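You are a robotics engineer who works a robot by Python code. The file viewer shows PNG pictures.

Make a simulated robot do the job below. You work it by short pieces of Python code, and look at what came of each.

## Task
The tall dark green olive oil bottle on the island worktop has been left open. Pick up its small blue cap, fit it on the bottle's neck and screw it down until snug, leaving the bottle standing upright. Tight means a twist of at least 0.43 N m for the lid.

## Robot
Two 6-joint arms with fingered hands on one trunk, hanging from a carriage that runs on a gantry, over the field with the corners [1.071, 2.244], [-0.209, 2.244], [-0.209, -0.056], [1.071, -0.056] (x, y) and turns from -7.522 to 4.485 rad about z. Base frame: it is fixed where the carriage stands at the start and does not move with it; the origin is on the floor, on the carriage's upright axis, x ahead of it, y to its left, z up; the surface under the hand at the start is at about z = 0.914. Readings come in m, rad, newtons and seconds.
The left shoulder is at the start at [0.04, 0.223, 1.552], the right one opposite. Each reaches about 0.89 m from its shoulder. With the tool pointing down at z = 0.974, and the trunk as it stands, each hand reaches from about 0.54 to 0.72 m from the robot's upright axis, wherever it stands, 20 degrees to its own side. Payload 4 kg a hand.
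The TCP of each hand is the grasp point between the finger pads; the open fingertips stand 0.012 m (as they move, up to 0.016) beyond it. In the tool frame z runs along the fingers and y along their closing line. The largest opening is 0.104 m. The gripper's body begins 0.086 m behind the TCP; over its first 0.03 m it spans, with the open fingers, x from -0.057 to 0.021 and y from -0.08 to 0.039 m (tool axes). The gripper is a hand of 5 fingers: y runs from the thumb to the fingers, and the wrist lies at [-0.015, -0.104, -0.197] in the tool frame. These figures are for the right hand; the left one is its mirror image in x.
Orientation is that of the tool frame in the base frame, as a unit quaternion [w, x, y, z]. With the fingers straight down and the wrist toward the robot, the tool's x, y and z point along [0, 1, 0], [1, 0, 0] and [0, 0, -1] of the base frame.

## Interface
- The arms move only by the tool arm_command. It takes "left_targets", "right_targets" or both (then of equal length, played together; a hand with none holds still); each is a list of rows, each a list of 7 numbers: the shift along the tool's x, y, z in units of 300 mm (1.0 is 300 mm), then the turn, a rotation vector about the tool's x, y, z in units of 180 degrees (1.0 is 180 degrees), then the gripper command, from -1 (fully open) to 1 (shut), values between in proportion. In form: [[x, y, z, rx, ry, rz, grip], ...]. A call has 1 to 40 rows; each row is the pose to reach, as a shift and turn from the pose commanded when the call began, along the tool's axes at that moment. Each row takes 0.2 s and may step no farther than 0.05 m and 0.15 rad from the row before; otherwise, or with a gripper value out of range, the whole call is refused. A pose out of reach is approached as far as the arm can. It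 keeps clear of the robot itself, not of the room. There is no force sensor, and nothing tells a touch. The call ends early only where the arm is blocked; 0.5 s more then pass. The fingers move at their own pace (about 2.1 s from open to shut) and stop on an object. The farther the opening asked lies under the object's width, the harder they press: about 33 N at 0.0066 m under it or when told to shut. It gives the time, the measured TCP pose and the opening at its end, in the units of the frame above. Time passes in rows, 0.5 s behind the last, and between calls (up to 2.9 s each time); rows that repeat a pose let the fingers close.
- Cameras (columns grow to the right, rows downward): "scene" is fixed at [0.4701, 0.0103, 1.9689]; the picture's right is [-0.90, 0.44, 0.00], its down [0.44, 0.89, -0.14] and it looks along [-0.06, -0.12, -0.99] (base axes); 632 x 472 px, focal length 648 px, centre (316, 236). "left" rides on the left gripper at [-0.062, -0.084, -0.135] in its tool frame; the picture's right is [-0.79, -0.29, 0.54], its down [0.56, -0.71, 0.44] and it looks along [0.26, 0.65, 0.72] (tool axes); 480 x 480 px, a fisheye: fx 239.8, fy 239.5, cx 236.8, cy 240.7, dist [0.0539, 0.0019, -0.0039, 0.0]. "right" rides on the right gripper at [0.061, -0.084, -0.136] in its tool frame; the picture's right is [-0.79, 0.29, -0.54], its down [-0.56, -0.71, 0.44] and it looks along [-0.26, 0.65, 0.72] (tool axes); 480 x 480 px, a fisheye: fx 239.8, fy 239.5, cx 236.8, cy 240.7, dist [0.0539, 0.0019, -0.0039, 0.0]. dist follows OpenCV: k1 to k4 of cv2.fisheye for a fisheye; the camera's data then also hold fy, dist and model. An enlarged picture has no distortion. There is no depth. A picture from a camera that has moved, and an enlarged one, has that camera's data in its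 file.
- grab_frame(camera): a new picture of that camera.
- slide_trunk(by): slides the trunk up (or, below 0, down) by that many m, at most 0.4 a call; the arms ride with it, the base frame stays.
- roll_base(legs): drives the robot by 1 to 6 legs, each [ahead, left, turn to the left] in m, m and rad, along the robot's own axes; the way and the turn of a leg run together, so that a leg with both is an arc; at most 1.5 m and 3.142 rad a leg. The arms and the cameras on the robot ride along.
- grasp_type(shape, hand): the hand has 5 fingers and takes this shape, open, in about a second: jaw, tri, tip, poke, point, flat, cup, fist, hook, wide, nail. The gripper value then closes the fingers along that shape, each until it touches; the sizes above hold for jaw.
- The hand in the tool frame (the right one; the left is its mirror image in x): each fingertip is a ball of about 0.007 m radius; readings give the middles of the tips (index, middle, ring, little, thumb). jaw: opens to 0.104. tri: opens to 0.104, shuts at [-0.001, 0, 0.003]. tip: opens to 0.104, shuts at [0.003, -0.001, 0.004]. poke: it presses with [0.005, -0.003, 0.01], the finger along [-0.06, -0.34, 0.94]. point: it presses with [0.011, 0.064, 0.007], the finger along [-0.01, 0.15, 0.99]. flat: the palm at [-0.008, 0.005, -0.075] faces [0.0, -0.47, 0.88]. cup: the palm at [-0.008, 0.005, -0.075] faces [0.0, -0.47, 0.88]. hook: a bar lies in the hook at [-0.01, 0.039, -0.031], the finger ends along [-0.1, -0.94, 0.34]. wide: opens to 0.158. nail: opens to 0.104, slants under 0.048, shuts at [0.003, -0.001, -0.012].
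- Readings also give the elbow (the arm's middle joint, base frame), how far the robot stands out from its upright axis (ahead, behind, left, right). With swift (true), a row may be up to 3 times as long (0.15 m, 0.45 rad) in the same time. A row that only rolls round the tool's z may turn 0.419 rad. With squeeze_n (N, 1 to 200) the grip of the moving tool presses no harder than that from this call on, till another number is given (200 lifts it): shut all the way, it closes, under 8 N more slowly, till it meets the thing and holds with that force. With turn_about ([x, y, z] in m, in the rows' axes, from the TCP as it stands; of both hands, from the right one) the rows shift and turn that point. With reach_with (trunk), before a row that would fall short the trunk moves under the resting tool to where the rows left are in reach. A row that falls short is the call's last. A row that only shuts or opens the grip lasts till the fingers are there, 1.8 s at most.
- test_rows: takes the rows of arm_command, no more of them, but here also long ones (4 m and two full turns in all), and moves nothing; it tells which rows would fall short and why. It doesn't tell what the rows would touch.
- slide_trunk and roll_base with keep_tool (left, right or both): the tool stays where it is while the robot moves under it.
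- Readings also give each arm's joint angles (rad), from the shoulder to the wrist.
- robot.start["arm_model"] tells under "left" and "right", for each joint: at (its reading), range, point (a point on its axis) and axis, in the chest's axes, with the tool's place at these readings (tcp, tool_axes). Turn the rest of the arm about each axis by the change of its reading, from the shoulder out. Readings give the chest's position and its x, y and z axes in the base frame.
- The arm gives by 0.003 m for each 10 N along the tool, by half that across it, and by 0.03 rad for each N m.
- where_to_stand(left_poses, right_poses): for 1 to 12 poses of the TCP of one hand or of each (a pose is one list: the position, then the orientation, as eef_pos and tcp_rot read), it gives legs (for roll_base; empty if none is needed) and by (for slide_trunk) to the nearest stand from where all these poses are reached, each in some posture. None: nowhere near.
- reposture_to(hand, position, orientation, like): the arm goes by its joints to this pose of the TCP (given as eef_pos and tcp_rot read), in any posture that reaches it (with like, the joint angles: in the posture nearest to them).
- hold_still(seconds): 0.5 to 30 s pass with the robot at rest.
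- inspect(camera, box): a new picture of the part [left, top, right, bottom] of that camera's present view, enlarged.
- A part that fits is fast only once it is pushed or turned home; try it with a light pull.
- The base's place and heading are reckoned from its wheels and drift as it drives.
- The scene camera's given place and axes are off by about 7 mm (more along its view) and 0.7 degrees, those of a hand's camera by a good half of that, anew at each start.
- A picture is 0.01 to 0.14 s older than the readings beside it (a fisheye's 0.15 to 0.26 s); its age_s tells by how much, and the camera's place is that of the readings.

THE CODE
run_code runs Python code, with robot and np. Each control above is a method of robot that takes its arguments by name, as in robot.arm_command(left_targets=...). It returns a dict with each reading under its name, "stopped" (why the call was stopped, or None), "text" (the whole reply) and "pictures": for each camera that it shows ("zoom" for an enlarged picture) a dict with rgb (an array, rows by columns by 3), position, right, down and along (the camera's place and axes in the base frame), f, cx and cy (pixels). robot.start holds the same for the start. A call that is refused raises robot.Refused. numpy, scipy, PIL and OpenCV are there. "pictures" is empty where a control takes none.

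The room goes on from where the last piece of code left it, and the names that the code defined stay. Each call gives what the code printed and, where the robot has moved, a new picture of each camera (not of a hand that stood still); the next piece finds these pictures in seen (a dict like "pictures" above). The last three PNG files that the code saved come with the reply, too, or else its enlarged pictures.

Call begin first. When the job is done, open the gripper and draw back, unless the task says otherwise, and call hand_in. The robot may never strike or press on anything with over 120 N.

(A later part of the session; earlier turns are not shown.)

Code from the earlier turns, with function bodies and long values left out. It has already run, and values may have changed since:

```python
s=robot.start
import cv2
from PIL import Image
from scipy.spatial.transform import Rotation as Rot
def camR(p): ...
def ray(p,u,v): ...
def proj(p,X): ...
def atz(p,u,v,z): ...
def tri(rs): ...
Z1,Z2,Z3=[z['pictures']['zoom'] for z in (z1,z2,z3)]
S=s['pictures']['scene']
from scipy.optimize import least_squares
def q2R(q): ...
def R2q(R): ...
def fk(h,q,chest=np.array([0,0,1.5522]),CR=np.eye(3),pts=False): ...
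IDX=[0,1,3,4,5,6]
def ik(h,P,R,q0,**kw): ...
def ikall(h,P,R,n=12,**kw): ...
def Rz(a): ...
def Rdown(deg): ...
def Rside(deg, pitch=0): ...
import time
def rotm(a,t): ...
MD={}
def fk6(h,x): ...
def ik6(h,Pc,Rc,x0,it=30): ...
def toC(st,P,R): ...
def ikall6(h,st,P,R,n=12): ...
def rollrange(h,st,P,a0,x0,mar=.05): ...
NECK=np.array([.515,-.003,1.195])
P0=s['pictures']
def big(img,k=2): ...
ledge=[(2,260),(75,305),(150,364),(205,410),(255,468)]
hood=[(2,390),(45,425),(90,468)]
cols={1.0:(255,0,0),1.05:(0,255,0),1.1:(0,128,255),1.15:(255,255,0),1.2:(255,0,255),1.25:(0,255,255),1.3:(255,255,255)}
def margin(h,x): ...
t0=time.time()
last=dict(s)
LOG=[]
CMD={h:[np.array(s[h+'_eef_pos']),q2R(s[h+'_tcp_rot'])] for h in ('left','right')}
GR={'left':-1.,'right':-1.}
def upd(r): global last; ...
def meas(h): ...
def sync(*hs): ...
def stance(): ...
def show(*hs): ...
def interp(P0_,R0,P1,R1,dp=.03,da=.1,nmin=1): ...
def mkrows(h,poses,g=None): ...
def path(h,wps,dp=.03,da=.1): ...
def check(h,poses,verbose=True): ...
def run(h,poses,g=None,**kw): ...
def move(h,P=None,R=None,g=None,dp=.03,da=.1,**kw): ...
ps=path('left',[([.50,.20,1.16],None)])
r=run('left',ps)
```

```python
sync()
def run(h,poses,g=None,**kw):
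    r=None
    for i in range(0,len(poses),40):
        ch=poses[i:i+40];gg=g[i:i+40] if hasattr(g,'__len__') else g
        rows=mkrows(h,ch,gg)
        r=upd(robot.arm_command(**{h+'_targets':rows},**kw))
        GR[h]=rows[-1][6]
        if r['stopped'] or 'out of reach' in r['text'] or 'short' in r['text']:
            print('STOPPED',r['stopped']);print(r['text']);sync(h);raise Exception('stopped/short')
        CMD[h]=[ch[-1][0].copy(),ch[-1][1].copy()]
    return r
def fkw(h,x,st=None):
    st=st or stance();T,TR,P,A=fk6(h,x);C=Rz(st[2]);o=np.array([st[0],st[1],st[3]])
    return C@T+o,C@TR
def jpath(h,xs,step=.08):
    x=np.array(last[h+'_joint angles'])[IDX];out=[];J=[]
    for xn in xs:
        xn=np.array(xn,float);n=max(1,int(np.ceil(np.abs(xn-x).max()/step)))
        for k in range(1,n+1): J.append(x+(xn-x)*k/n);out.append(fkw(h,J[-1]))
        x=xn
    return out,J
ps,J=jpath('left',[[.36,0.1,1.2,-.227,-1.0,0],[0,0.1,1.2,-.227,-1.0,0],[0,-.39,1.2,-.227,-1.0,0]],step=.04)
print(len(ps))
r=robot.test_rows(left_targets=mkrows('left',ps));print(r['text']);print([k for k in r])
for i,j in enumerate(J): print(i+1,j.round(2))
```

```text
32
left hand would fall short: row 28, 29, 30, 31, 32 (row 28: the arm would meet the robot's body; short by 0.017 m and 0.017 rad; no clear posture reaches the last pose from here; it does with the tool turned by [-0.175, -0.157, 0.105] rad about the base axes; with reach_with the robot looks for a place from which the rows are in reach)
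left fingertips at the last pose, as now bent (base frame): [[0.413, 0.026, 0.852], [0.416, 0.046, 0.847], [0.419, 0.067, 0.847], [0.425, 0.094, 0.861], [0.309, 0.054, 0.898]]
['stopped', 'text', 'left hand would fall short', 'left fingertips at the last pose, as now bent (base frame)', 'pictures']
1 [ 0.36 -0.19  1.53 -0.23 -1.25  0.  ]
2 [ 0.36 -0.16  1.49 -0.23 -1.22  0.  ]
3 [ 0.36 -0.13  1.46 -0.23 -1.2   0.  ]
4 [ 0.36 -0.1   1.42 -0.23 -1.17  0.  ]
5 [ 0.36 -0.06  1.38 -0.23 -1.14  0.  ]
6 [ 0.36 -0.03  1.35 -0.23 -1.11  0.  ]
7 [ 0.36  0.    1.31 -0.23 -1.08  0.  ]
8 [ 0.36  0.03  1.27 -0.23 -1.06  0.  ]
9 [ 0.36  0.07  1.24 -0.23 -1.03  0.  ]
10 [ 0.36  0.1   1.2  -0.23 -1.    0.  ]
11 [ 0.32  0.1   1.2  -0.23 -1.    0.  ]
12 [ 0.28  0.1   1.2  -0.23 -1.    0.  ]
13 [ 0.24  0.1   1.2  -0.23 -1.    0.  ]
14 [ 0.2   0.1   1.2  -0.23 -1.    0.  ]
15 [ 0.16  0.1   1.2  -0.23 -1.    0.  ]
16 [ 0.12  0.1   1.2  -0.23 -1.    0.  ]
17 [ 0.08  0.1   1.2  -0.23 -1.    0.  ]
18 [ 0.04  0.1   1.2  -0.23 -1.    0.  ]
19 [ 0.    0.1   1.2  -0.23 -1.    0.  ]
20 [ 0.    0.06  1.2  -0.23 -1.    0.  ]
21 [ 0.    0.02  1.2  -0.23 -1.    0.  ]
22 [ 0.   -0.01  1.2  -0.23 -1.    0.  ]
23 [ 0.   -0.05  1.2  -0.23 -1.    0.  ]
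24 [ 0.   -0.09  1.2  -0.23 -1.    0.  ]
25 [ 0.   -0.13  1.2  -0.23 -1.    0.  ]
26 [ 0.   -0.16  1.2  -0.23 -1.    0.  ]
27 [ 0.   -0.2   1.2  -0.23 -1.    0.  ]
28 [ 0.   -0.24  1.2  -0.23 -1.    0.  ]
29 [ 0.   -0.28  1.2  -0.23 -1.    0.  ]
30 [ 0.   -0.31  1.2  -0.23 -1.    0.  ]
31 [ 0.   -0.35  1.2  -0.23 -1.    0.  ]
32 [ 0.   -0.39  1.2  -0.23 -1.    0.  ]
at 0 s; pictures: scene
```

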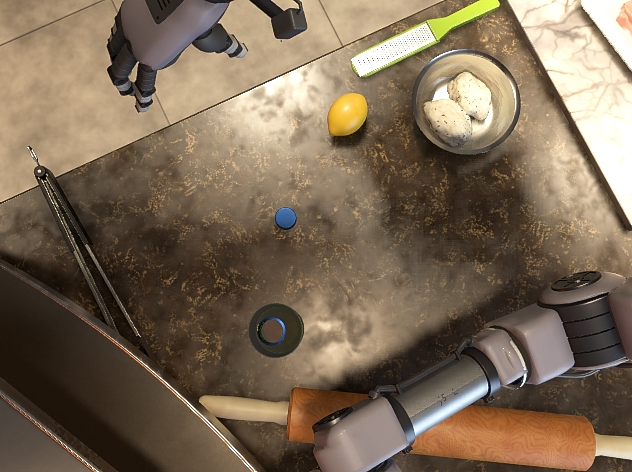

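```python
for h in MD: MD[h]['rg'][1,0]=-.225
t0=time.time()
for z_ in (1.56,1.615):
 for bx in (.46,.52,.58,.63):
  for by in (0,-.04,-.08):
        st=(.515-bx,-.003-by,0,z_)
        out=[]
        for a,seed in ((90,[.4,.1,1.4,-2.5,1.6,1.9]),(60,[.3,-.1,1.7,.4,-1.7,-1.0])):
            x,e=ik6('right',*toC(st,NECK,Rdown(a)),seed)
            if e<2e-4:
                r=rollrange('right',st,NECK,a,x,mar=.05);out.append(r)
        L=[]
        for a in (-60,-70,-80,-90,-100):
          for pt in (0,15):
            xs=[ik6('left',*toC(st,[.515,-.003,1.06],Rside(a,pt)),sd) for sd in ([0,-.2,.9,-.8,.6,1.8],[0,-.2,.9,2,-.6,-1.2])]
            ms=[round(margin('left',x),2) for x,e in xs if e<2e-4]
            if ms: L.append((a,pt,max(ms)))
        print(z_,bx,by,out,L)
print(time.time()-t0)
```

```text
1.56 0.46 0 [[90, 90]] [(-60, 0, 0.07), (-70, 0, 0.11), (-70, 15, 0.01), (-80, 0, 0.16), (-80, 15, 0.09), (-90, 0, 0.2), (-90, 15, 0.15), (-100, 0, 0.22), (-100, 15, 0.19)]
1.56 0.46 -0.04 [[54, 90]] [(-70, 0, 0.03), (-80, 0, 0.07), (-80, 15, 0.01), (-90, 0, 0.11), (-90, 15, 0.08), (-100, 0, 0.15), (-100, 15, 0.12)]
1.56 0.46 -0.08 [[42, 90]] [(-90, 0, 0.04), (-100, 0, 0.07), (-100, 15, 0.05)]
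1.56 0.52 0 [[72, 114]] [(-60, 0, 0.09), (-70, 0, 0.13), (-70, 15, 0.02), (-80, 0, 0.17), (-80, 15, 0.1), (-90, 0, 0.21), (-90, 15, 0.16), (-100, 0, 0.23), (-100, 15, 0.19)]
1.56 0.52 -0.04 [[48, 108]] [(-60, 0, 0.02), (-70, 0, 0.05), (-80, 0, 0.1), (-80, 15, 0.03), (-90, 0, 0.14), (-90, 15, 0.09), (-100, 0, 0.16), (-100, 15, 0.13)]
1.56 0.52 -0.08 [[42, 102]] [(-80, 0, 0.03), (-90, 0, 0.07), (-90, 15, 0.02), (-100, 0, 0.11), (-100, 15, 0.06)]
1.56 0.58 0 [[54, 126]] [(-60, 0, 0.12), (-70, 0, 0.15), (-70, 15, 0.04), (-80, 0, 0.19), (-80, 15, 0.11), (-90, 15, 0.16), (-100, 15, 0.2)]
1.56 0.58 -0.04 [[48, 132]] [(-60, 0, 0.06), (-70, 0, 0.09), (-80, 0, 0.13), (-80, 15, 0.04), (-90, 15, 0.09), (-100, 15, 0.13)]
1.56 0.58 -0.08 [[36, 138]] [(-60, 0, 0.01), (-70, 0, 0.04), (-80, 0, 0.08), (-90, 15, 0.02), (-100, 15, 0.08)]
1.56 0.63 0 [[54, 96]] [(-60, 0, 0.14), (-70, 15, 0.07), (-80, 15, 0.14)]
1.56 0.63 -0.04 [[48, 102]] [(-70, 15, 0.01), (-80, 15, 0.07)]
1.56 0.63 -0.08 [[36, 102], [60, 60]] [(-80, 15, 0.02)]
1.615 0.46 0 [[90, 96]] [(-60, 0, 0.13), (-60, 15, 0.01), (-70, 0, 0.16), (-70, 15, 0.06), (-80, 0, 0.19), (-80, 15, 0.11), (-90, 0, 0.22), (-90, 15, 0.16), (-100, 15, 0.19)]
1.615 0.46 -0.04 [[48, 108]] [(-60, 0, 0.06), (-70, 0, 0.1), (-80, 0, 0.13), (-80, 15, 0.03), (-90, 0, 0.16), (-90, 15, 0.08), (-100, 15, 0.12)]
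1.615 0.46 -0.08 [[42, 108]] [(-60, 0, 0.0), (-70, 0, 0.03), (-80, 0, 0.06), (-90, 0, 0.09), (-90, 15, 0.01), (-100, 15, 0.05)]
1.615 0.52 0 [[66, 132]] [(-60, 0, 0.14), (-60, 15, 0.03), (-70, 0, 0.18), (-70, 15, 0.08), (-80, 15, 0.13), (-90, 15, 0.18), (-100, 15, 0.21)]
1.615 0.52 -0.04 [[48, 126]] [(-60, 0, 0.08), (-70, 0, 0.12), (-70, 15, 0.01), (-80, 15, 0.06), (-90, 15, 0.11), (-100, 15, 0.14)]
1.615 0.52 -0.08 [[36, 120]] [(-90, 15, 0.04), (-100, 15, 0.09)]
1.615 0.58 0 [[54, 114]] [(-60, 15, 0.08), (-70, 15, 0.12), (-80, 15, 0.16)]
1.615 0.58 -0.04 [[48, 120]] [(-60, 15, 0.03), (-70, 15, 0.06), (-80, 15, 0.11)]
1.615 0.58 -0.08 [[36, 126]] [(-70, 15, 0.02)]
1.615 0.63 0 [[48, 90]] []
1.615 0.63 -0.04 [[42, 90]] []
1.615 0.63 -0.08 [[36, 96], [60, 60]] []
5.124269247055054
at 0 s; pictures: none, as the robot has not moved
```

```python
r=upd(robot.roll_base(legs=[[-.06,.02,0]]));sync();print(r['text'])
r=upd(robot.slide_trunk(by=.03));sync();show();print(last['robot x, y, heading'],last['chest axes'])
```

```text
time: 1.7
left_eef_pos: [0.5302, 0.205, 1.1326]
left_tcp_rot: [0.0, 0.707, 0.707, 0.0]
left_opening: 0.104
left_shape: jaw
left_fingertips: [[-0.0112, 0.0587, 0.0027], [0.0098, 0.0592, 0.0042], [0.0306, 0.0597, -0.0006], [0.055, 0.0555, -0.018], [-0.0003, -0.06, 0.0013]]
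left_joint angles: [0.361, -0.227, 0.0, 1.566, -0.227, -1.281, 0.002]
left_elbow: [0.1289, 0.1643, 1.2497]
right_eef_pos: [0.4106, -0.2577, 1.3175]
right_tcp_rot: [0.0, 0.708, 0.707, 0.0]
right_opening: 0.1036
right_shape: jaw
right_fingertips: [[0.0114, 0.0581, 0.0029], [-0.0102, 0.0584, 0.0035], [-0.0306, 0.0591, 0.0], [-0.0546, 0.0547, -0.0184], [-0.0001, -0.0593, 0.0026]]
right_joint angles: [-0.625, 2.391, 0.0, 2.353, 0.368, -0.592, 2.103]
right_elbow: [0.15, -0.4396, 1.7375]
trunk travel left (down, up): [-0.725, 0.075]
robot x, y, heading: [-0.0634, 0.0179, 0.002]
stands out: [0.667, 0.094, 0.29, 0.538]
chest position: [-0.0609, 0.0201, 1.5524]
chest axes: [[1.0, 0.0, -0.0001], [0.0, 1.0, 0.0], [0.0001, 0.0, 1.0]]
t 2.7 stopped None chest [-0.0605, 0.0194, 1.5831]
left [0.5303 0.206  1.1607] dP mm [0. 0. 0.] dR [0. 0. 0.] open 0.104 q [0.361, -0.227, 0.0, 1.566, -0.227, -1.281, 0.002]
right [ 0.4093 -0.2564  1.3454] dP mm [0. 0. 0.] dR [0. 0. 0.] open 0.1036 q [-0.627, 2.391, 0.0, 2.353, 0.368, -0.592, 2.105]
[-0.0636, 0.018, 0.002] [[1.0, 0.0, 0.0], [0.0, 1.0, 0.0], [0.0, 0.0, 1.0]]
at 3 s; pictures: scene, right, left
```

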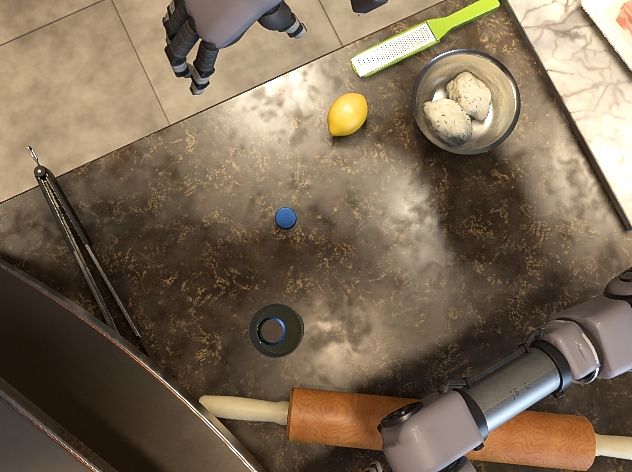

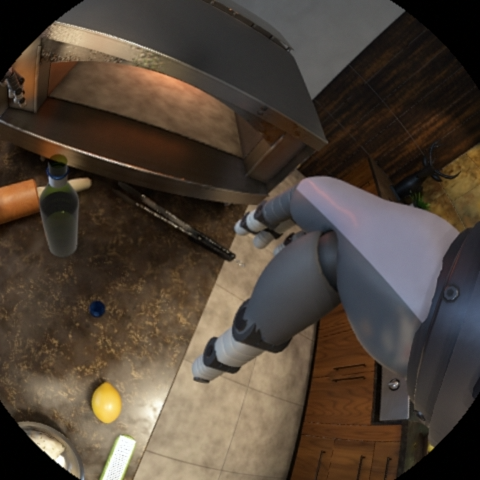

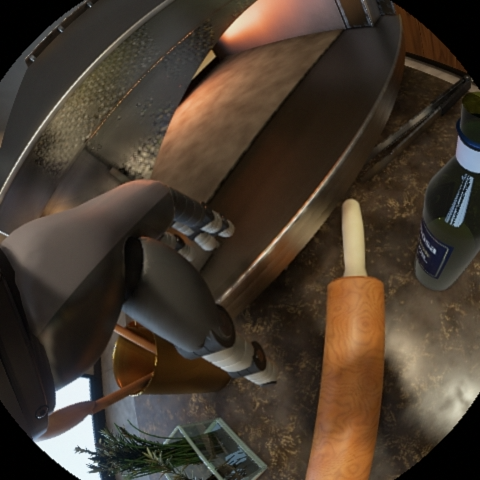

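```python
P1=dict(seen)
L0,L1=P0['left'],P1['left']
print('cup rim a',tri([ray(L0,133,405),ray(L1,156,362)]))
print('glass corner',tri([ray(L0,210,458),ray(L1,218,419)]))
print('plant',tri([ray(L0,88,472),ray(L1,105,430)]))
print('cupbase',atz(L1,213,365,.914),'glass base',atz(L1,255,470,.914))
for z in (1.1,1.15,1.2): print(z,'spoon',atz(L1,40,435,z),atz(L1,95,405,z),'planttip',atz(L1,78,452,z),atz(L1,110,428,z))
st=stance()
for P_,a,pt in (([.45,.16,1.16],-75,10),([.42,.18,1.20],-60,15),([.40,.14,1.18],-60,15),([.484,.113,1.09],-75,8),([.515,-.003,1.085],-75,8),([.515,-.003,1.085],-70,8)):
    for x in ikall6('left',st,P_,Rside(a,pt)):
        T,TR,P,A=fk6('left',x);o=np.array([st[0],st[1],st[3]])
        print(P_,a,pt,x.round(2),'elbow',(P[2]+o).round(3),'wrist',(P[4]+o).round(3))
```

```text
cup rim a (array([0.5621, 0.4222, 1.0565]), [0.0028, 0.0028])
glass corner (array([0.4639, 0.4423, 0.9134]), [0.0016, 0.0016])
plant (array([0.4735, 0.5311, 1.0877]), [0.0008, 0.0008])
cupbase [0.5656 0.4216 0.914 ] glass base [0.36   0.4016 0.914 ]
1.1 spoon [0.4784 0.864  1.1   ] [0.5143 0.5346 1.1   ] planttip [0.4401 0.6214 1.1   ] [0.4741 0.4941 1.1   ]
1.15 spoon [0.4705 0.6812 1.15  ] [0.4973 0.4355 1.15  ] planttip [0.442  0.5003 1.15  ] [0.4673 0.4053 1.15  ]
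1.2 spoon [0.4627 0.4985 1.2   ] [0.4803 0.3364 1.2   ] planttip [0.4438 0.3792 1.2   ] [0.4605 0.3165 1.2   ]
[0.45, 0.16, 1.16] -75 10 [-0.08  0.19  1.73  1.42 -0.66  0.21] elbow [-0.017  0.306  1.244] wrist [0.298 0.323 1.179]
[0.45, 0.16, 1.16] -75 10 [-0.04  0.16  1.3  -1.26  0.7   2.72] elbow [-0.005  0.296  1.242] wrist [0.298 0.323 1.18 ]
[0.42, 0.18, 1.2] -60 15 [-0.28  0.03  2.05  0.77 -0.55  0.67] elbow [-0.085  0.254  1.244] wrist [0.232 0.296 1.237]
[0.4, 0.14, 1.18] -60 15 [-0.33 -0.11  2.05  0.79 -0.56  0.5 ] elbow [-0.102  0.204  1.25 ] wrist [0.212 0.256 1.217]
[0.4, 0.14, 1.18] -60 15 [-0.31  0.05  1.68 -1.58  0.37  2.96] elbow [-0.097  0.26   1.247] wrist [0.212 0.256 1.217]
[0.484, 0.113, 1.09] -75 8 [ 0.1   0.08  1.31  1.68 -0.67 -0.21] elbow [0.043 0.27  1.244] wrist [0.332 0.277 1.103]
[0.484, 0.113, 1.09] -75 8 [ 0.14  0.01  0.87 -1.07  0.77  2.34] elbow [0.058 0.245 1.247] wrist [0.332 0.277 1.103]
[0.515, -0.003, 1.085] -75 8 [ 0.23 -0.15  1.11  1.57 -0.6  -0.33] elbow [0.085 0.193 1.258] wrist [0.363 0.161 1.098]
[0.515, -0.003, 1.085] -75 8 [ 0.28 -0.2   0.64 -1.03  0.67  2.11] elbow [0.102 0.175 1.267] wrist [0.363 0.161 1.098]
[0.515, -0.003, 1.085] -70 8 [ 0.18 -0.17  1.16  1.57 -0.51 -0.34] elbow [0.07  0.183 1.255] wrist [0.349 0.147 1.098]
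at 3 s; pictures: none, as the robot has not moved
```

```python
HP={'right':np.array([[0.011,0.066,0.011],[-0.061,0.062,-0.01],[0,-0.068,0.011],[0.024,0.06,-.06],[-.06,.06,-.06],[.061,-.084,-.136],[-.015,-.104,-.197]])}
HP['left']=HP['right']*[-1,1,1]
def handpts(h,p,R): return p+HP[h]@R.T
xe=ik6('left',*toC(stance(),[.45,.16,1.16],Rside(-75,10)),[-0.08,0.19,1.73,1.42,-0.66,0.21])[0]
ps,J=jpath('left',[[.2,-.05,1.65,.1,-1.18,.03],xe],step=.07)
for i,(p,R) in enumerate(ps):
    hp=handpts('left',p,R)
    if i%2==0 or i==len(ps)-1: print(i,p.round(3),'min',hp.min(0).round(3),'max',hp.max(0).round(3),'dbottle',np.linalg.norm(hp[:,:2]-[.515,0],axis=1).min().round(3))
print(robot.test_rows(left_targets=mkrows('left',ps))['text'])
```

```text
0 [0.524 0.213 1.15 ] min [0.419 0.156 1.139] max [0.59  0.274 1.346] dbottle 0.174
2 [0.51  0.226 1.128] min [0.403 0.179 1.116] max [0.576 0.292 1.321] dbottle 0.202
4 [0.493 0.239 1.11 ] min [0.385 0.202 1.097] max [0.559 0.307 1.299] dbottle 0.227
6 [0.491 0.222 1.104] min [0.378 0.204 1.09 ] max [0.558 0.296 1.283] dbottle 0.212
8 [0.488 0.207 1.102] min [0.371 0.192 1.086] max [0.555 0.3   1.267] dbottle 0.196
10 [0.484 0.193 1.103] min [0.363 0.179 1.087] max [0.551 0.306 1.252] dbottle 0.182
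12 [0.48  0.181 1.107] min [0.354 0.168 1.084] max [0.546 0.311 1.241] dbottle 0.171
14 [0.475 0.171 1.113] min [0.345 0.158 1.084] max [0.541 0.314 1.24 ] dbottle 0.162
16 [0.469 0.163 1.122] min [0.336 0.147 1.086] max [0.536 0.317 1.241] dbottle 0.157
18 [0.464 0.159 1.132] min [0.326 0.139 1.089] max [0.53  0.32  1.242] dbottle 0.155
20 [0.458 0.157 1.143] min [0.315 0.134 1.094] max [0.525 0.321 1.243] dbottle 0.157
22 [0.453 0.158 1.154] min [0.304 0.132 1.099] max [0.52  0.323 1.243] dbottle 0.161
23 [0.45 0.16 1.16] min [0.299 0.132 1.102] max [0.517 0.323 1.244] dbottle 0.165
every row is in reach
left fingertips at the last pose, as now bent (base frame): [[0.508, 0.17, 1.171], [0.508, 0.173, 1.151], [0.506, 0.18, 1.131], [0.497, 0.2, 1.11], [0.394, 0.142, 1.161]]
at 3 s; pictures: scene
```

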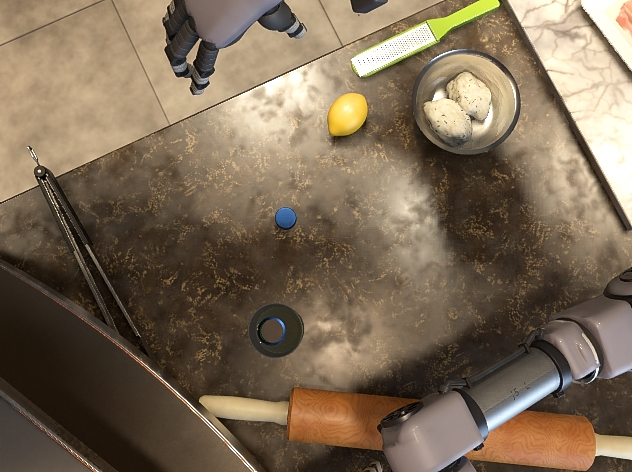

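```python
ps[-1]=(np.array([.45,.16,1.16]),Rside(-75,10))
r=run('left',ps);show('left');print(r['text'])
```

```text
t 7.9 stopped None chest [-0.0605, 0.0194, 1.5832]
left [0.4499 0.1602 1.1624] dP mm [-0.1  0.2  2.4] dR [-0.0013  0.0033 -0.0018] open 0.104 q [-0.08, 0.185, 0.0, 1.747, 1.401, -0.665, 0.234]
time: 7.9
left_eef_pos: [0.4499, 0.1602, 1.1624]
left_tcp_rot: [0.509, 0.466, 0.608, -0.393]
left_opening: 0.104
left_shape: jaw
left_fingertips: [[-0.0112, 0.0587, 0.0027], [0.0098, 0.0592, 0.0042], [0.0306, 0.0597, -0.0006], [0.055, 0.0555, -0.018], [-0.0003, -0.06, 0.0013]]
left_joint angles: [-0.08, 0.185, 0.0, 1.747, 1.401, -0.665, 0.234]
left_elbow: [-0.0192, 0.3066, 1.2438]
right_eef_pos: [0.4093, -0.2562, 1.3456]
right_tcp_rot: [0.0, 0.708, 0.707, 0.0]
right_opening: 0.1036
right_shape: jaw
right_fingertips: [[0.0114, 0.0581, 0.0029], [-0.0102, 0.0584, 0.0035], [-0.0306, 0.0591, 0.0], [-0.0546, 0.0547, -0.0184], [-0.0001, -0.0593, 0.0026]]
right_joint angles: [-0.625, 2.391, 0.0, 2.353, 0.368, -0.592, 2.103]
right_elbow: [0.1513, -0.4371, 1.7672]
left joints allow a turn about the tool's z of: [1.571, -2.618]
trunk travel left (down, up): [-0.755, 0.045]
robot x, y, heading: [-0.0636, 0.018, 0.002]
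stands out: [0.581, 0.094, 0.362, 0.538]
chest position: [-0.0605, 0.0194, 1.5832]
chest axes: [[1.0, 0.0, 0.0], [0.0, 1.0, 0.0], [0.0, 0.0, 1.0]]
at 8 s; pictures: scene, left
```

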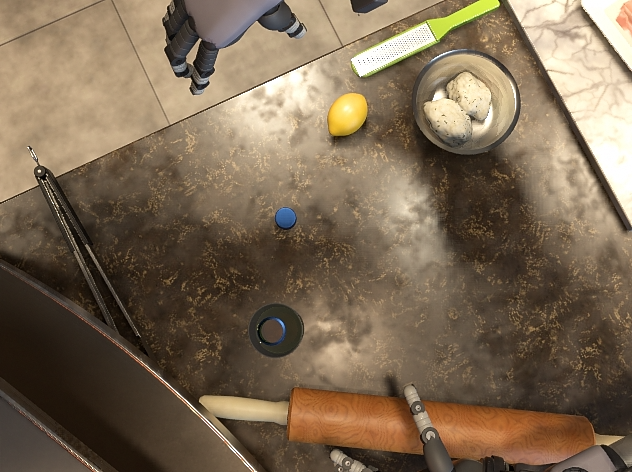

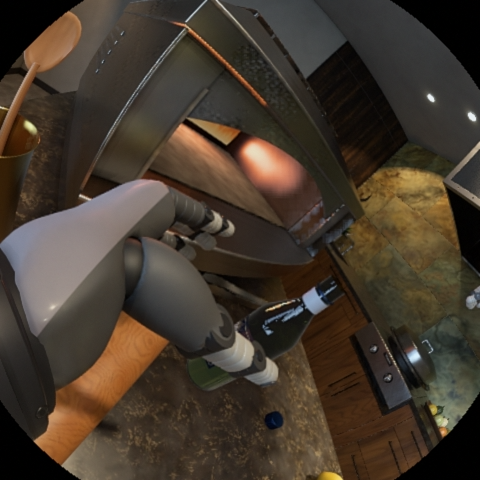

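```python
CUR=dict(seen)
def look(cam,X,half=.035,N=600,name=None,grid=.005,p=None,gain=1.):
    # enlarged picture about X, re-drawn as an upright pinhole view looking at X; 2*half metres across at X
    X=np.array(X,float)
    if p is None:
        f=robot.grab_frame(camera=cam)['pictures'][cam]
        o=np.array(f['position']);d=X-o;D=np.linalg.norm(d);d/=D
        rt=np.cross(d,[0,0,1.]) if cam!='scene' else np.cross(d,[1.,0,0]);rt/=np.linalg.norm(rt);dn=np.cross(d,rt)
        c=proj(f,np.array([X+half*(a*rt+b*dn) for a in(-1,1) for b in(-1,1)]))
        H,W=f['rgb'].shape[:2]
        box=[max(0,int(c[:,0].min())),max(0,int(c[:,1].min())),min(W,int(c[:,0].max())+1),min(H,int(c[:,1].max())+1)]
        p=robot.inspect(camera=cam,box=box)['pictures']['zoom']
    o=np.array(p['position']);d=X-o;D=np.linalg.norm(d);d/=D
    rt=np.cross(d,[0,0,1.]) if cam!='scene' else np.cross(d,[1.,0,0]);rt/=np.linalg.norm(rt);dn=np.cross(d,rt)
    V=dict(position=o,right=rt,down=dn,along=d,f=N/2/half*D,cx=N/2,cy=N/2,src=p,cam=cam)
    u,v=np.meshgrid(np.arange(N),np.arange(N))
    dirs=d+((u.ravel()-N/2)/V['f'])[:,None]*rt+((v.ravel()-N/2)/V['f'])[:,None]*dn
    m=proj(p,o+dirs).astype(np.float32)
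    im=cv2.remap(np.ascontiguousarray(p['rgb']),m[:,0].reshape(N,N)-.5,m[:,1].reshape(N,N)-.5,cv2.INTER_CUBIC)
    if gain!=1: im=(255*(im/255.)**(1/gain)).astype(np.uint8)
    V['rgb']=im
    if cam!='scene': V['tcp']=meas(cam)
    if name: save(V,name)
    return V
def save(V,name,curves=(),ticks=True):
    im=V['rgb'].copy();N=im.shape[0]
    if ticks:
        for k in range(0,N,50):
            cv2.line(im,(k,0),(k,8),(255,255,0),1);cv2.line(im,(0,k),(8,k),(255,255,0),1)
    for pts,col in curves:
        cv2.polylines(im,[(proj(V,pts)*16).astype(np.int32)],False,col,1,cv2.LINE_AA,4)
    Image.fromarray(im).save(name+'.png')
def circ(c,r,n=60,R=np.eye(3)):
    t=np.linspace(0,2*np.pi,n+1);return np.array(c)+np.c_[r*np.cos(t),r*np.sin(t),0*t]@R.T
A1=look('left',[.515,-.003,1.175],.04,name='a',gain=1.5)
A2=look('left',[.515,-.003,1.06],.16,name='b',gain=1.5)
A3=look('left',[.437,-.163,.925],.04,name='c',gain=1.5)
```

```text
at 8 s; pictures: a.png, b.png, c.png
```

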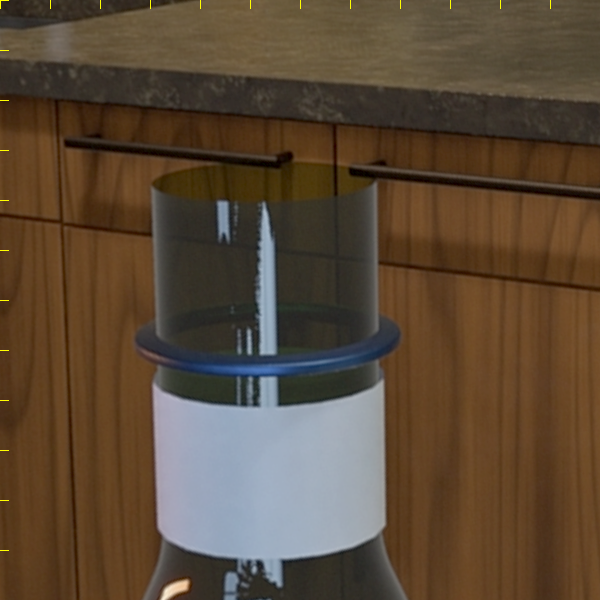

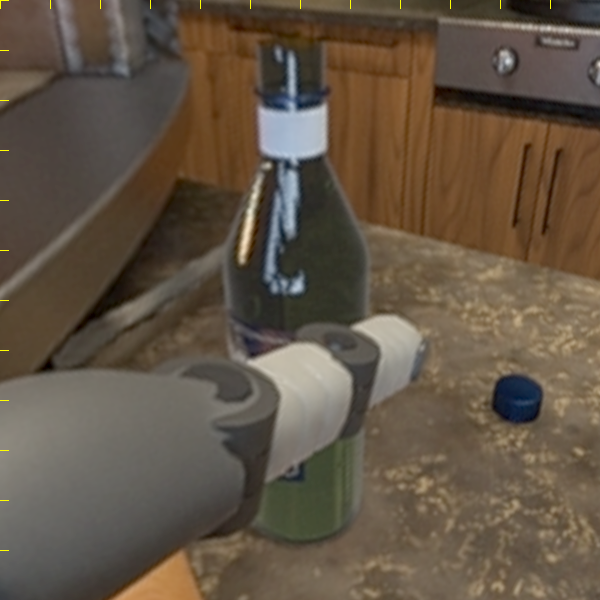

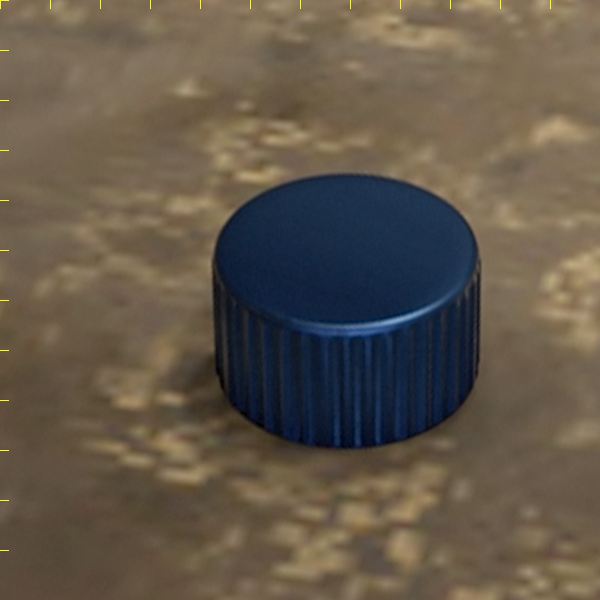

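```python
st=stance();o=np.array([st[0],st[1],st[3]])
for P_,a in (([.40,-.32,1.22],75),([.40,-.30,1.22],45),([.437,-.163,.925],75),([.437,-.163,.925],90),([.437,-.163,1.1],90),([.437,-.163,1.25],90),([.515,-.003,1.24],90),([.515,-.003,1.185],55),([.515,-.003,1.185],90),([.515,-.003,1.185],125)):
    for x in ikall6('right',st,P_,Rdown(a),n=16):
        T,TR,P,A=fk6('right',x)
        print(P_,a,x.round(2),'elbow',(P[2]+o).round(3),'wrist',(P[4]+o).round(3))
xe=ik6('right',*toC(st,[.40,-.32,1.22],Rdown(75)),[.3,.5,1.7,-2,1.6,1.9])[0]
ps,J=jpath('right',[xe],step=.2)
for i,(p,R) in enumerate(ps):
    hp=handpts('right',p,R)
    print(i,p.round(3),'min',hp.min(0).round(3),'max',hp.max(0).round(3),'dbottle',np.linalg.norm(hp[:,:2]-[.515,0],axis=1).min().round(3))
```

```text
[0.4, -0.32, 1.22] 75 [ 0.26  0.65  1.85  1.29 -1.71 -0.94] elbow [ 0.079 -0.411  1.325] wrist [ 0.387 -0.425  1.417]
[0.4, -0.32, 1.22] 75 [ 0.3   0.71  1.43 -1.82  1.63  1.82] elbow [ 0.086 -0.429  1.343] wrist [ 0.387 -0.425  1.417]
[0.4, -0.32, 1.22] 75 [-1.06  2.3   1.73  0.4   0.54  0.74] elbow [ 0.194 -0.46   1.669] wrist [ 0.387 -0.425  1.417]
[0.4, -0.3, 1.22] 45 [ 0.09  0.61  2.08  0.98 -1.48 -0.41] elbow [ 0.036 -0.4    1.305] wrist [ 0.337 -0.384  1.417]
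[0.4, -0.3, 1.22] 45 [ 0.13  0.79  1.7  -1.93  1.29  2.43] elbow [ 0.041 -0.448  1.346] wrist [ 0.337 -0.384  1.417]
[0.4, -0.3, 1.22] 45 [-0.96  2.51  2.09  2.06  0.32 -0.27] elbow [ 0.224 -0.407  1.718] wrist [ 0.337 -0.384  1.417]
[0.4, -0.3, 1.22] 45 [-1.    2.54  1.71 -2.07 -0.36 -2.35] elbow [ 0.235 -0.398  1.711] wrist [ 0.337 -0.385  1.417]
[0.437, -0.163, 0.925] 75 [ 0.44  0.03  0.81  0.71 -1.17 -1.58] elbow [ 0.154 -0.213  1.285] wrist [ 0.424 -0.268  1.122]
[0.437, -0.163, 0.925] 75 [ 0.5   0.16  0.41 -2.18  1.02  1.19] elbow [ 0.168 -0.259  1.299] wrist [ 0.424 -0.268  1.122]
[0.437, -0.163, 0.925] 90 [ 0.66  0.03  0.43  0.72 -1.2  -1.9 ] elbow [ 0.213 -0.213  1.329] wrist [ 0.452 -0.267  1.122]
[0.437, -0.163, 1.1] 90 [ 0.38  0.04  1.47  0.7  -1.8  -1.4 ] elbow [ 0.136 -0.216  1.276] wrist [ 0.452 -0.267  1.297]
[0.437, -0.163, 1.1] 90 [ 0.41  0.23  1.16 -2.29  1.63  1.5 ] elbow [ 0.14  -0.283  1.288] wrist [ 0.452 -0.267  1.297]
[0.437, -0.163, 1.25] 90 [ 0.53  0.28  1.45 -2.19  1.92  1.8 ] elbow [ 0.172 -0.298  1.313] wrist [ 0.452 -0.267  1.447]
[0.515, -0.003, 1.24] 90 [ 0.75 -0.09  1.07 -2.55  1.74  1.76] elbow [ 0.235 -0.172  1.353] wrist [ 0.53  -0.107  1.437]
[0.515, -0.003, 1.185] 55 [ 0.51 -0.12  1.34 -2.74  1.44  2.25] elbow [ 0.172 -0.163  1.299] wrist [ 0.467 -0.097  1.382]
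[0.515, -0.003, 1.185] 90 [ 0.71 -0.09  0.96 -2.56  1.62  1.67] elbow [ 0.226 -0.174  1.343] wrist [ 0.53  -0.107  1.382]
[0.515, -0.003, 1.185] 125 [ 1.05 -0.11  0.33 -2.64  1.71  1.05] elbow [ 0.291 -0.166  1.438] wrist [ 0.587 -0.08   1.382]
0 [ 0.435 -0.247  1.388] min [ 0.312 -0.305  1.368] max [ 0.504 -0.216  1.566] dbottle 0.225
1 [ 0.447 -0.246  1.424] min [ 0.314 -0.332  1.395] max [ 0.521 -0.215  1.582] dbottle 0.216
2 [ 0.448 -0.254  1.451] min [ 0.31  -0.362  1.415] max [ 0.525 -0.215  1.591] dbottle 0.216
3 [ 0.442 -0.267  1.464] min [ 0.299 -0.391  1.424] max [ 0.52  -0.222  1.592] dbottle 0.224
4 [ 0.434 -0.285  1.462] min [ 0.289 -0.417  1.42 ] max [ 0.511 -0.234  1.587] dbottle 0.238
5 [ 0.426 -0.304  1.446] min [ 0.281 -0.44   1.405] max [ 0.501 -0.248  1.573] dbottle 0.254
6 [ 0.42  -0.322  1.419] min [ 0.278 -0.457  1.381] max [ 0.494 -0.263  1.554] dbottle 0.271
7 [ 0.415 -0.337  1.382] min [ 0.279 -0.467  1.349] max [ 0.489 -0.275  1.53 ] dbottle 0.285
8 [ 0.412 -0.346  1.34 ] min [ 0.283 -0.47   1.312] max [ 0.487 -0.282  1.502] dbottle 0.293
9 [ 0.409 -0.347  1.296] min [ 0.292 -0.464  1.274] max [ 0.485 -0.282  1.472] dbottle 0.295
10 [ 0.405 -0.338  1.255] min [ 0.304 -0.449  1.239] max [ 0.482 -0.272  1.443] dbottle 0.289
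11 [ 0.4  -0.32  1.22] min [ 0.319 -0.424  1.209] max [ 0.475 -0.253  1.417] dbottle 0.276
at 8 s; pictures: none, as the robot has not moved
```

```python
Pt=np.array([.40,-.32,1.22]);Rt=Rdown(65)
xe=ik6('right',*toC(stance(),Pt,Rt),[.3,.7,1.5,-1.8,1.6,1.9])[0];like=np.zeros(7);like[IDX]=xe
r=upd(robot.reposture_to(hand='right',position=Pt.tolist(),orientation=R2q(Rt),like=like.tolist()))
CMD['right']=[Pt,Rt];show()
r=upd(robot.grasp_type(shape='tri',hand='right'));print(r['text'])
```

```text
t 11.4 stopped None chest [-0.0609, 0.0195, 1.5846]
left [0.4501 0.1602 1.162 ] dP mm [0.1 0.2 2. ] dR [-0.0013  0.0033 -0.0018] open 0.104 q [-0.079, 0.185, 0.0, 1.737, 1.41, -0.665, 0.222]
right [ 0.3995 -0.3188  1.2195] dP mm [-0.5  1.2 -0.5] dR [ 0.0015 -0.0024  0.0031] open 0.1036 q [0.232, 0.754, 0.0, 1.508, -1.801, 1.491, 1.995]
time: 12.3
left_eef_pos: [0.4502, 0.1602, 1.1621]
left_tcp_rot: [0.509, 0.466, 0.608, -0.393]
left_opening: 0.104
left_shape: jaw
left_fingertips: [[-0.0112, 0.0587, 0.0027], [0.0098, 0.0592, 0.0042], [0.0306, 0.0597, -0.0006], [0.055, 0.0555, -0.018], [-0.0003, -0.06, 0.0013]]
left_joint angles: [-0.079, 0.185, 0.0, 1.737, 1.41, -0.665, 0.222]
left_elbow: [-0.0154, 0.307, 1.2434]
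right_eef_pos: [0.3996, -0.3189, 1.2198]
right_tcp_rot: [0.001, 0.215, 0.977, 0.001]
right_opening: 0.104
right_shape: tri
right_fingertips: [[0.0114, 0.0581, 0.0029], [-0.0102, 0.0584, 0.0035], [-0.026, -0.0072, -0.0521], [-0.0422, -0.0107, -0.0567], [-0.0001, -0.0593, 0.0026]]
right_joint angles: [0.23, 0.756, 0.0, 1.51, -1.801, 1.489, 1.995]
right_elbow: [0.0656, -0.4357, 1.3464]
trunk travel left (down, up): [-0.755, 0.045]
robot x, y, heading: [-0.0636, 0.018, 0.002]
stands out: [0.581, 0.094, 0.362, 0.549]
chest position: [-0.0608, 0.0195, 1.5846]
chest axes: [[1.0, 0.0, 0.0], [0.0, 1.0, 0.0], [0.0, 0.0, 1.0]]
at 12 s; pictures: scene, right
```

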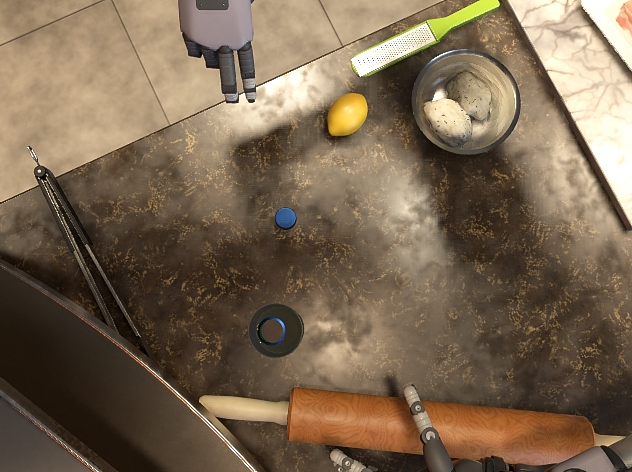

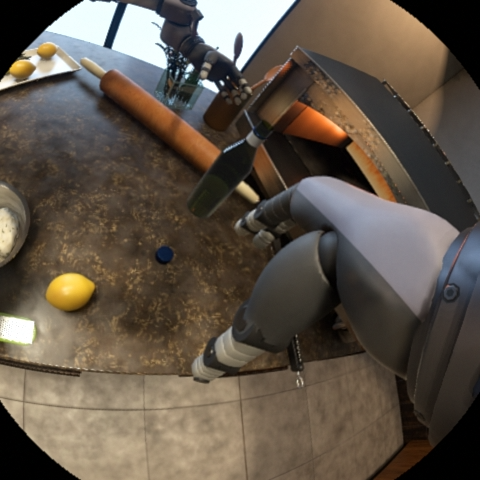

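```python
B1=look('right',[.512,-.003,1.175],.04,name='a',gain=1.5)
B2=look('right',[.437,-.163,.925],.04,name='b',gain=1.5)
move('right',[.425,-.21,1.08],Rdown(62),g=-.5);show('right');print(last['right_fingertips'])
B3=look('right',[.437,-.163,.925],.04,name='c',gain=1.5)
```

```text
check right n 6 margin 0.53 jump 0.08 err 0.0000 [ 0.22  0.36  1.32 -2.19  1.32  1.89] elbow [ 0.078 -0.323  1.276]
t 14.0 stopped None chest [-0.0608, 0.0194, 1.5847]
right [ 0.426  -0.2093  1.0797] dP mm [ 1.   0.7 -0.3] dR [0.0024 0.0015 0.0021] open 0.0781 q [0.218, 0.354, 0.0, 1.316, -2.183, 1.319, 1.883]
[[0.0093, 0.0463, 0.0037], [-0.0094, 0.0457, 0.0041], [-0.0257, -0.0066, -0.0558], [-0.0418, -0.0096, -0.0619], [-0.0003, -0.0472, 0.0028]]
at 14 s; pictures: scene, right, a.png, b.png, c.png
```

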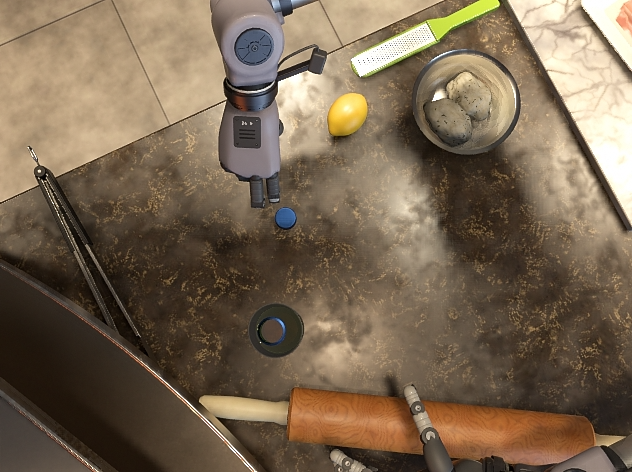

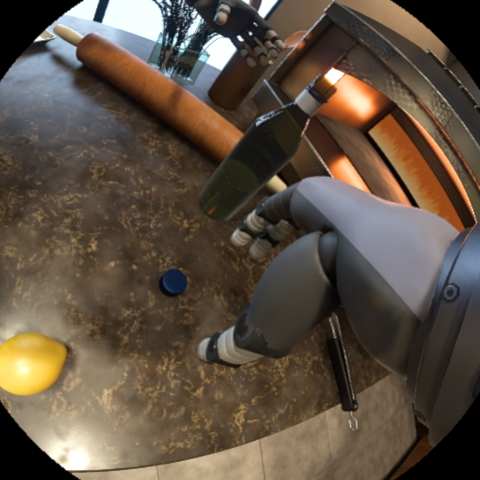

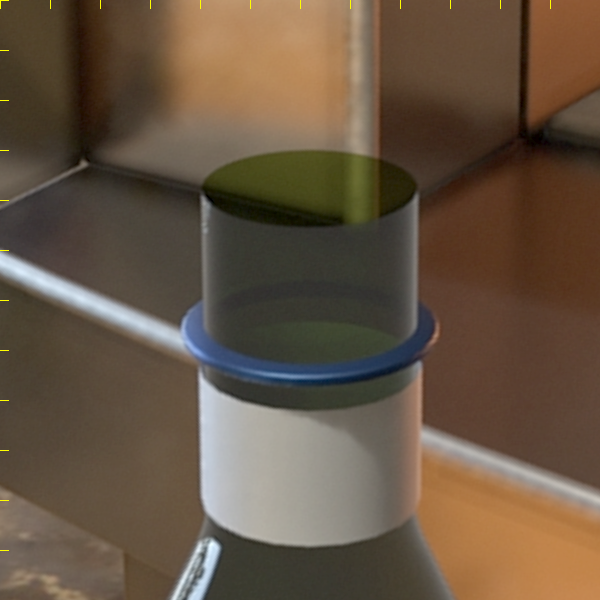

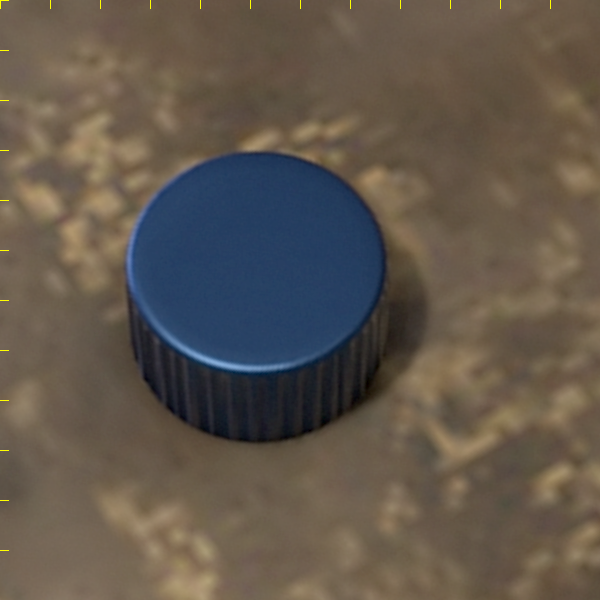

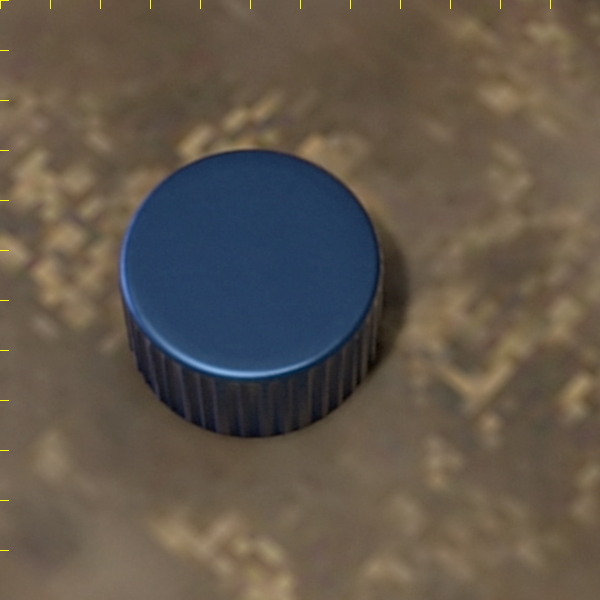

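```python
B4=look('right',[.512,-.003,1.175],.04,name='a',gain=1.5)
move('right',[.42,-.19,1.02],Rdown(25));show('right')
B5=look('right',[.432,-.163,.925],.04,name='b',gain=1.5)
move('right',[.41,-.19,1.04],Rdown(105));show('right')
B6=look('right',[.432,-.163,.925],.04,name='c',gain=1.5)
```

```text
check right n 7 margin 0.32 jump 0.11 err 0.0000 [ 0.04  0.25  1.44 -2.54  0.92  2.54] elbow [ 0.023 -0.289  1.253]
t 15.9 stopped None chest [-0.0608, 0.0194, 1.5846]
right [ 0.4205 -0.1906  1.0203] dP mm [ 0.5 -0.6  0.3] dR [ 0.0005  0.0044 -0.0044] open 0.0781 q [0.04, 0.25, 0.0, 1.44, -2.546, 0.925, 2.546]
check right n 14 margin 0.36 jump 0.14 err 0.0000 [ 0.42  0.24  0.93 -2.33  1.65  1.12] elbow [ 0.144 -0.287  1.293]
t 19.1 stopped None chest [-0.0609, 0.0194, 1.5846]
right [ 0.4098 -0.1905  1.0407] dP mm [-0.2 -0.5  0.7] dR [ 0.003  -0.0077  0.003 ] open 0.0781 q [0.421, 0.248, 0.0, 0.941, -2.323, 1.651, 1.121]
at 19 s; pictures: scene, right, a.png, b.png, c.png
```

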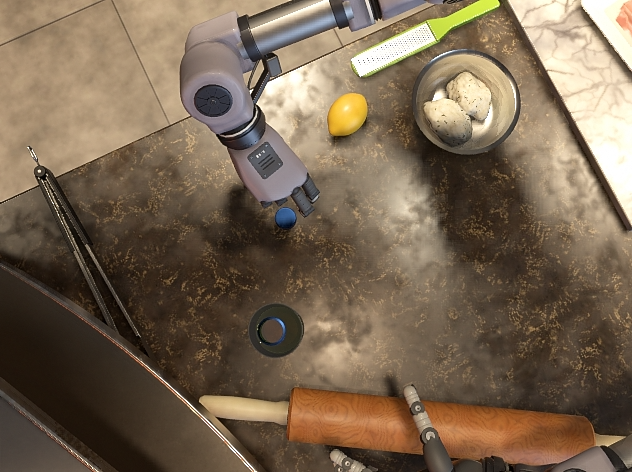

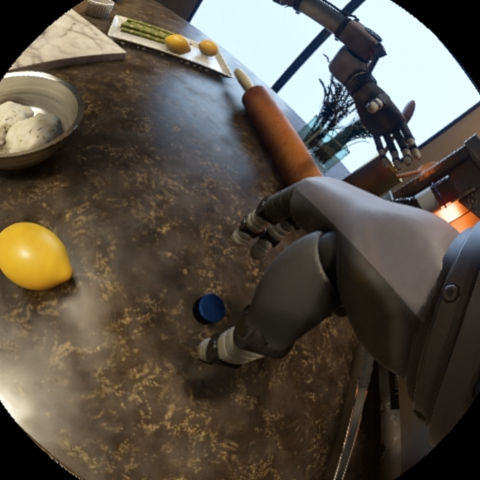

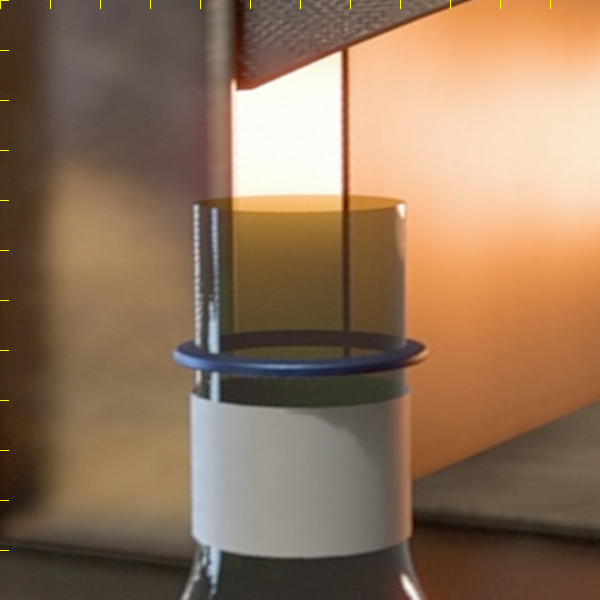

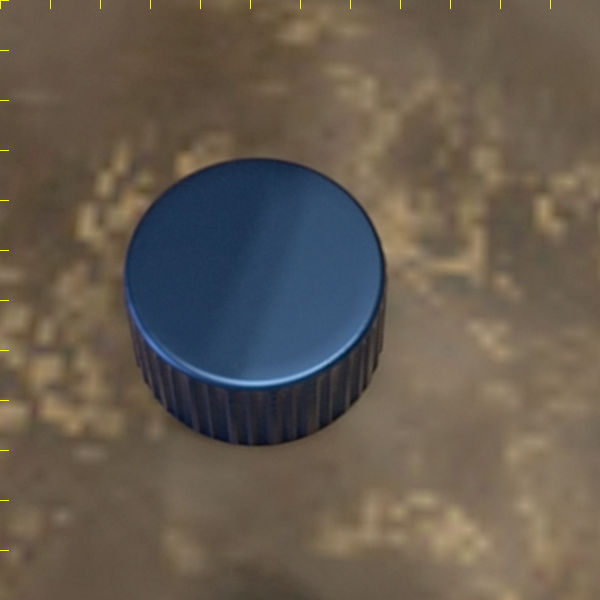

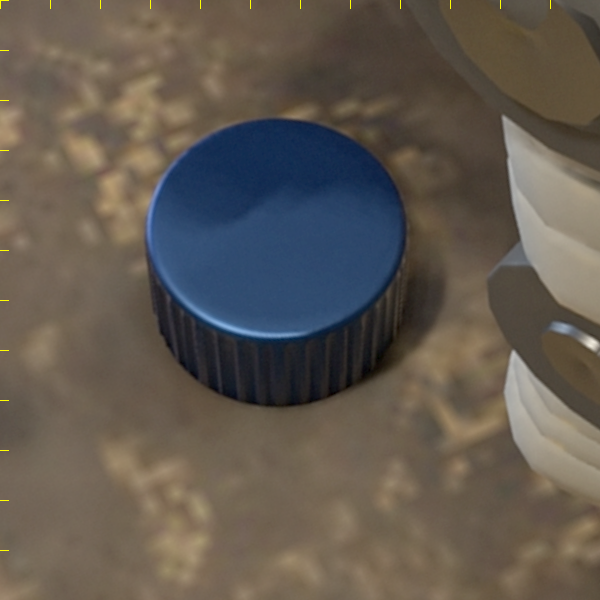

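```python
Z1['cam']=Z3['cam']='scene'
OBS=[(A3,'cap',347,253,267),(B2,'cap',257,263,260),(B3,'cap',252,265,263),(B5,'cap',255,274,262),(B6,'cap',277,230,262),(Z3,'cap',313.5,223,126),
     (A1,'ring',268,339,266),(B1,'ring',310,332,258),(B4,'ring',301,353,256),(Z1,'ring',271.5,242.5,149),
     (A1,'mouth',265,182,225),(B1,'mouth',310,188,217),(B4,'mouth',300,203,213)]
def corr(V,cal):
    c=cal[V['cam']];Rt=V['tcp'][1] if V['cam']!='scene' else np.eye(3)
    dR=Rot.from_rotvec(Rt@c[3:]).as_matrix()
    W=dict(V);W['position']=np.array(V['position'])+Rt@c[:3]
    for k in('right','down','along'): W[k]=dR@np.array(V[k])
    return W
def unpack(x): return dict(right=x[0:6],left=x[6:12],scene=x[12:18]),dict(cap=x[18:21],ring=x[21:24],mouth=x[21:24]+[0,0,x[24]]),dict(cap=x[25],ring=x[26],mouth=x[27])
def resid(x,obs):
    cal,X,D=unpack(x);r=[]
    for V,n,u,v,w in obs:
        W=corr(V,cal);dep=(X[n]-W['position'])@W['along'];sc=dep/W['f']
        sg=.0006 if V['cam']!='scene' else .0003
        r+=list((proj(W,X[n])[0]-[u,v])*sc/sg)
        r.append((D[n]/sc-w)/1.5)
    for c in('right','left'): r+=list(cal[c][:3]/.0025)+list(cal[c][3:]/.0045)
    r+=list(cal['scene'][:3]/[.005,.005,.01])+list(cal['scene'][3:]/.008)
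    r.append((X['cap'][2]-.914-.0185)/.003)
    return np.array(r)
x0=np.r_[np.zeros(18),.432,-.163,.933,.515,-.003,1.17,.02,.035,.035,.029]
F=least_squares(resid,x0,args=(OBS,),x_scale=.001);CAL,X,D=unpack(F.x)
sd=np.sqrt(np.diag(np.linalg.inv(F.jac.T@F.jac)))
print(CAL,X,D,sep='\n');print(unpack(sd));print(F.fun[:3*len(OBS)].reshape(-1,3).round(1))
```

```text
{'right': array([ 0.0005, -0.0015, -0.0015, -0.0015,  0.0051,  0.003 ]), 'left': array([ 0.0014,  0.0004,  0.0002, -0.0018,  0.0067,  0.0052]), 'scene': array([-0.0016,  0.0075,  0.01  ,  0.003 ,  0.0052,  0.0039])}
{'cap': array([ 0.4319, -0.1568,  0.9315]), 'ring': array([0.5172, 0.0034, 1.168 ]), 'mouth': array([0.5172, 0.0034, 1.189 ])}
{'cap': np.float64(0.03467495395061321), 'ring': np.float64(0.03525001085620844), 'mouth': np.float64(0.029208432631588833)}
({'right': array([0.0009, 0.0009, 0.0016, 0.0022, 0.0024, 0.0028]), 'left': array([0.0018, 0.0015, 0.0018, 0.0035, 0.0033, 0.0037]), 'scene': array([0.0035, 0.0033, 0.0056, 0.0036, 0.0039, 0.0061])}, {'cap': array([0.0007, 0.0007, 0.0019]), 'ring': array([0.0011, 0.001 , 0.0016]), 'mouth': array([0.0011, 0.001 , 0.0021])}, {'cap': np.float64(0.00016749128850273898), 'ring': np.float64(0.0001634360241590227), 'mouth': np.float64(0.00015247755511356252)})
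[[-0.3  0.7 -1.2]
 [-0.3 -1.2  0.9]
 [-1.2  1.1  0. ]
 [ 0.7 -0.8  1.2]
 [ 0.7  0.2 -0.7]
 [-0.1 -0.2 -0.6]
 [ 0.  -0.4  0.4]
 [ 0.2  0.2 -0.3]
 [-0.   0.2 -0.3]
 [ 0.1  0.3  0.3]
 [ 0.3 -0.2 -0.5]
 [ 0.1  0.4  0.1]
 [ 0.  -0.2  0.4]]
at 19 s; pictures: none, as the robot has not moved
```

```python
CAPP=X['cap'].copy();MOUTH=X['mouth'].copy()
Rg=Rdown(62);Pg=np.array([CAPP[0],CAPP[1],0])+Rg@[.001,0,0]
move('right',Pg+[0,0,1.0],Rg,g=-.2)
move('right',Pg+[0,0,.945],Rg,dp=.015);show('right');print(last['right_fingertips'])
def tips(h):
    P,R=meas(h);return P+np.array(last[h+'_fingertips'])@R.T
def ball(V,c,r=.007):
    d=c-V['position'];d/=np.linalg.norm(d);a=np.cross(d,[0,0,1.]);a/=np.linalg.norm(a);return circ(c,r,R=np.c_[a,np.cross(d,a),d])
def lookc(cam,X,half=.04,name='a',curves=(),gain=1.5,th=None):
    V=look(cam,X,half,gain=gain);W=corr(V,CAL)
    cv=list(curves)
    if th: cv+=[(ball(W,t),(255,0,0)) for t in tips(th)[[0,1,4]]]
    save(W,name,cv);W['raw']=V;return W
cc=[(circ(CAPP,.0173),(0,255,0))]
W1=lookc('right',CAPP,.06,'a',cc,th='right');W2=lookc('left',CAPP,.06,'b',cc,th='right')
```

```text
check right n 8 margin 0.42 jump 0.08 err 0.0000 [ 0.25  0.19  1.07 -2.29  1.14  1.74] elbow [ 0.091 -0.27   1.264]
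check right n 4 margin 0.39 jump 0.08 err 0.0000 [ 0.31  0.16  0.79 -2.23  0.99  1.55] elbow [ 0.111 -0.26   1.27 ]
t 22.2 stopped None chest [-0.0608, 0.0195, 1.5846]
right [ 0.431  -0.1563  0.9452] dP mm [-0.  -0.   0.2] dR [-0.001   0.0044 -0.0003] open 0.0624 q [0.307, 0.164, 0.0, 0.791, -2.234, 0.995, 1.555]
[[0.0088, 0.0379, 0.0041], [-0.0103, 0.0385, 0.0032], [-0.026, -0.0071, -0.0552], [-0.0425, -0.0101, -0.0617], [-0.0005, -0.0384, 0.0026]]
at 22 s; pictures: scene, right, a.png, b.png
```

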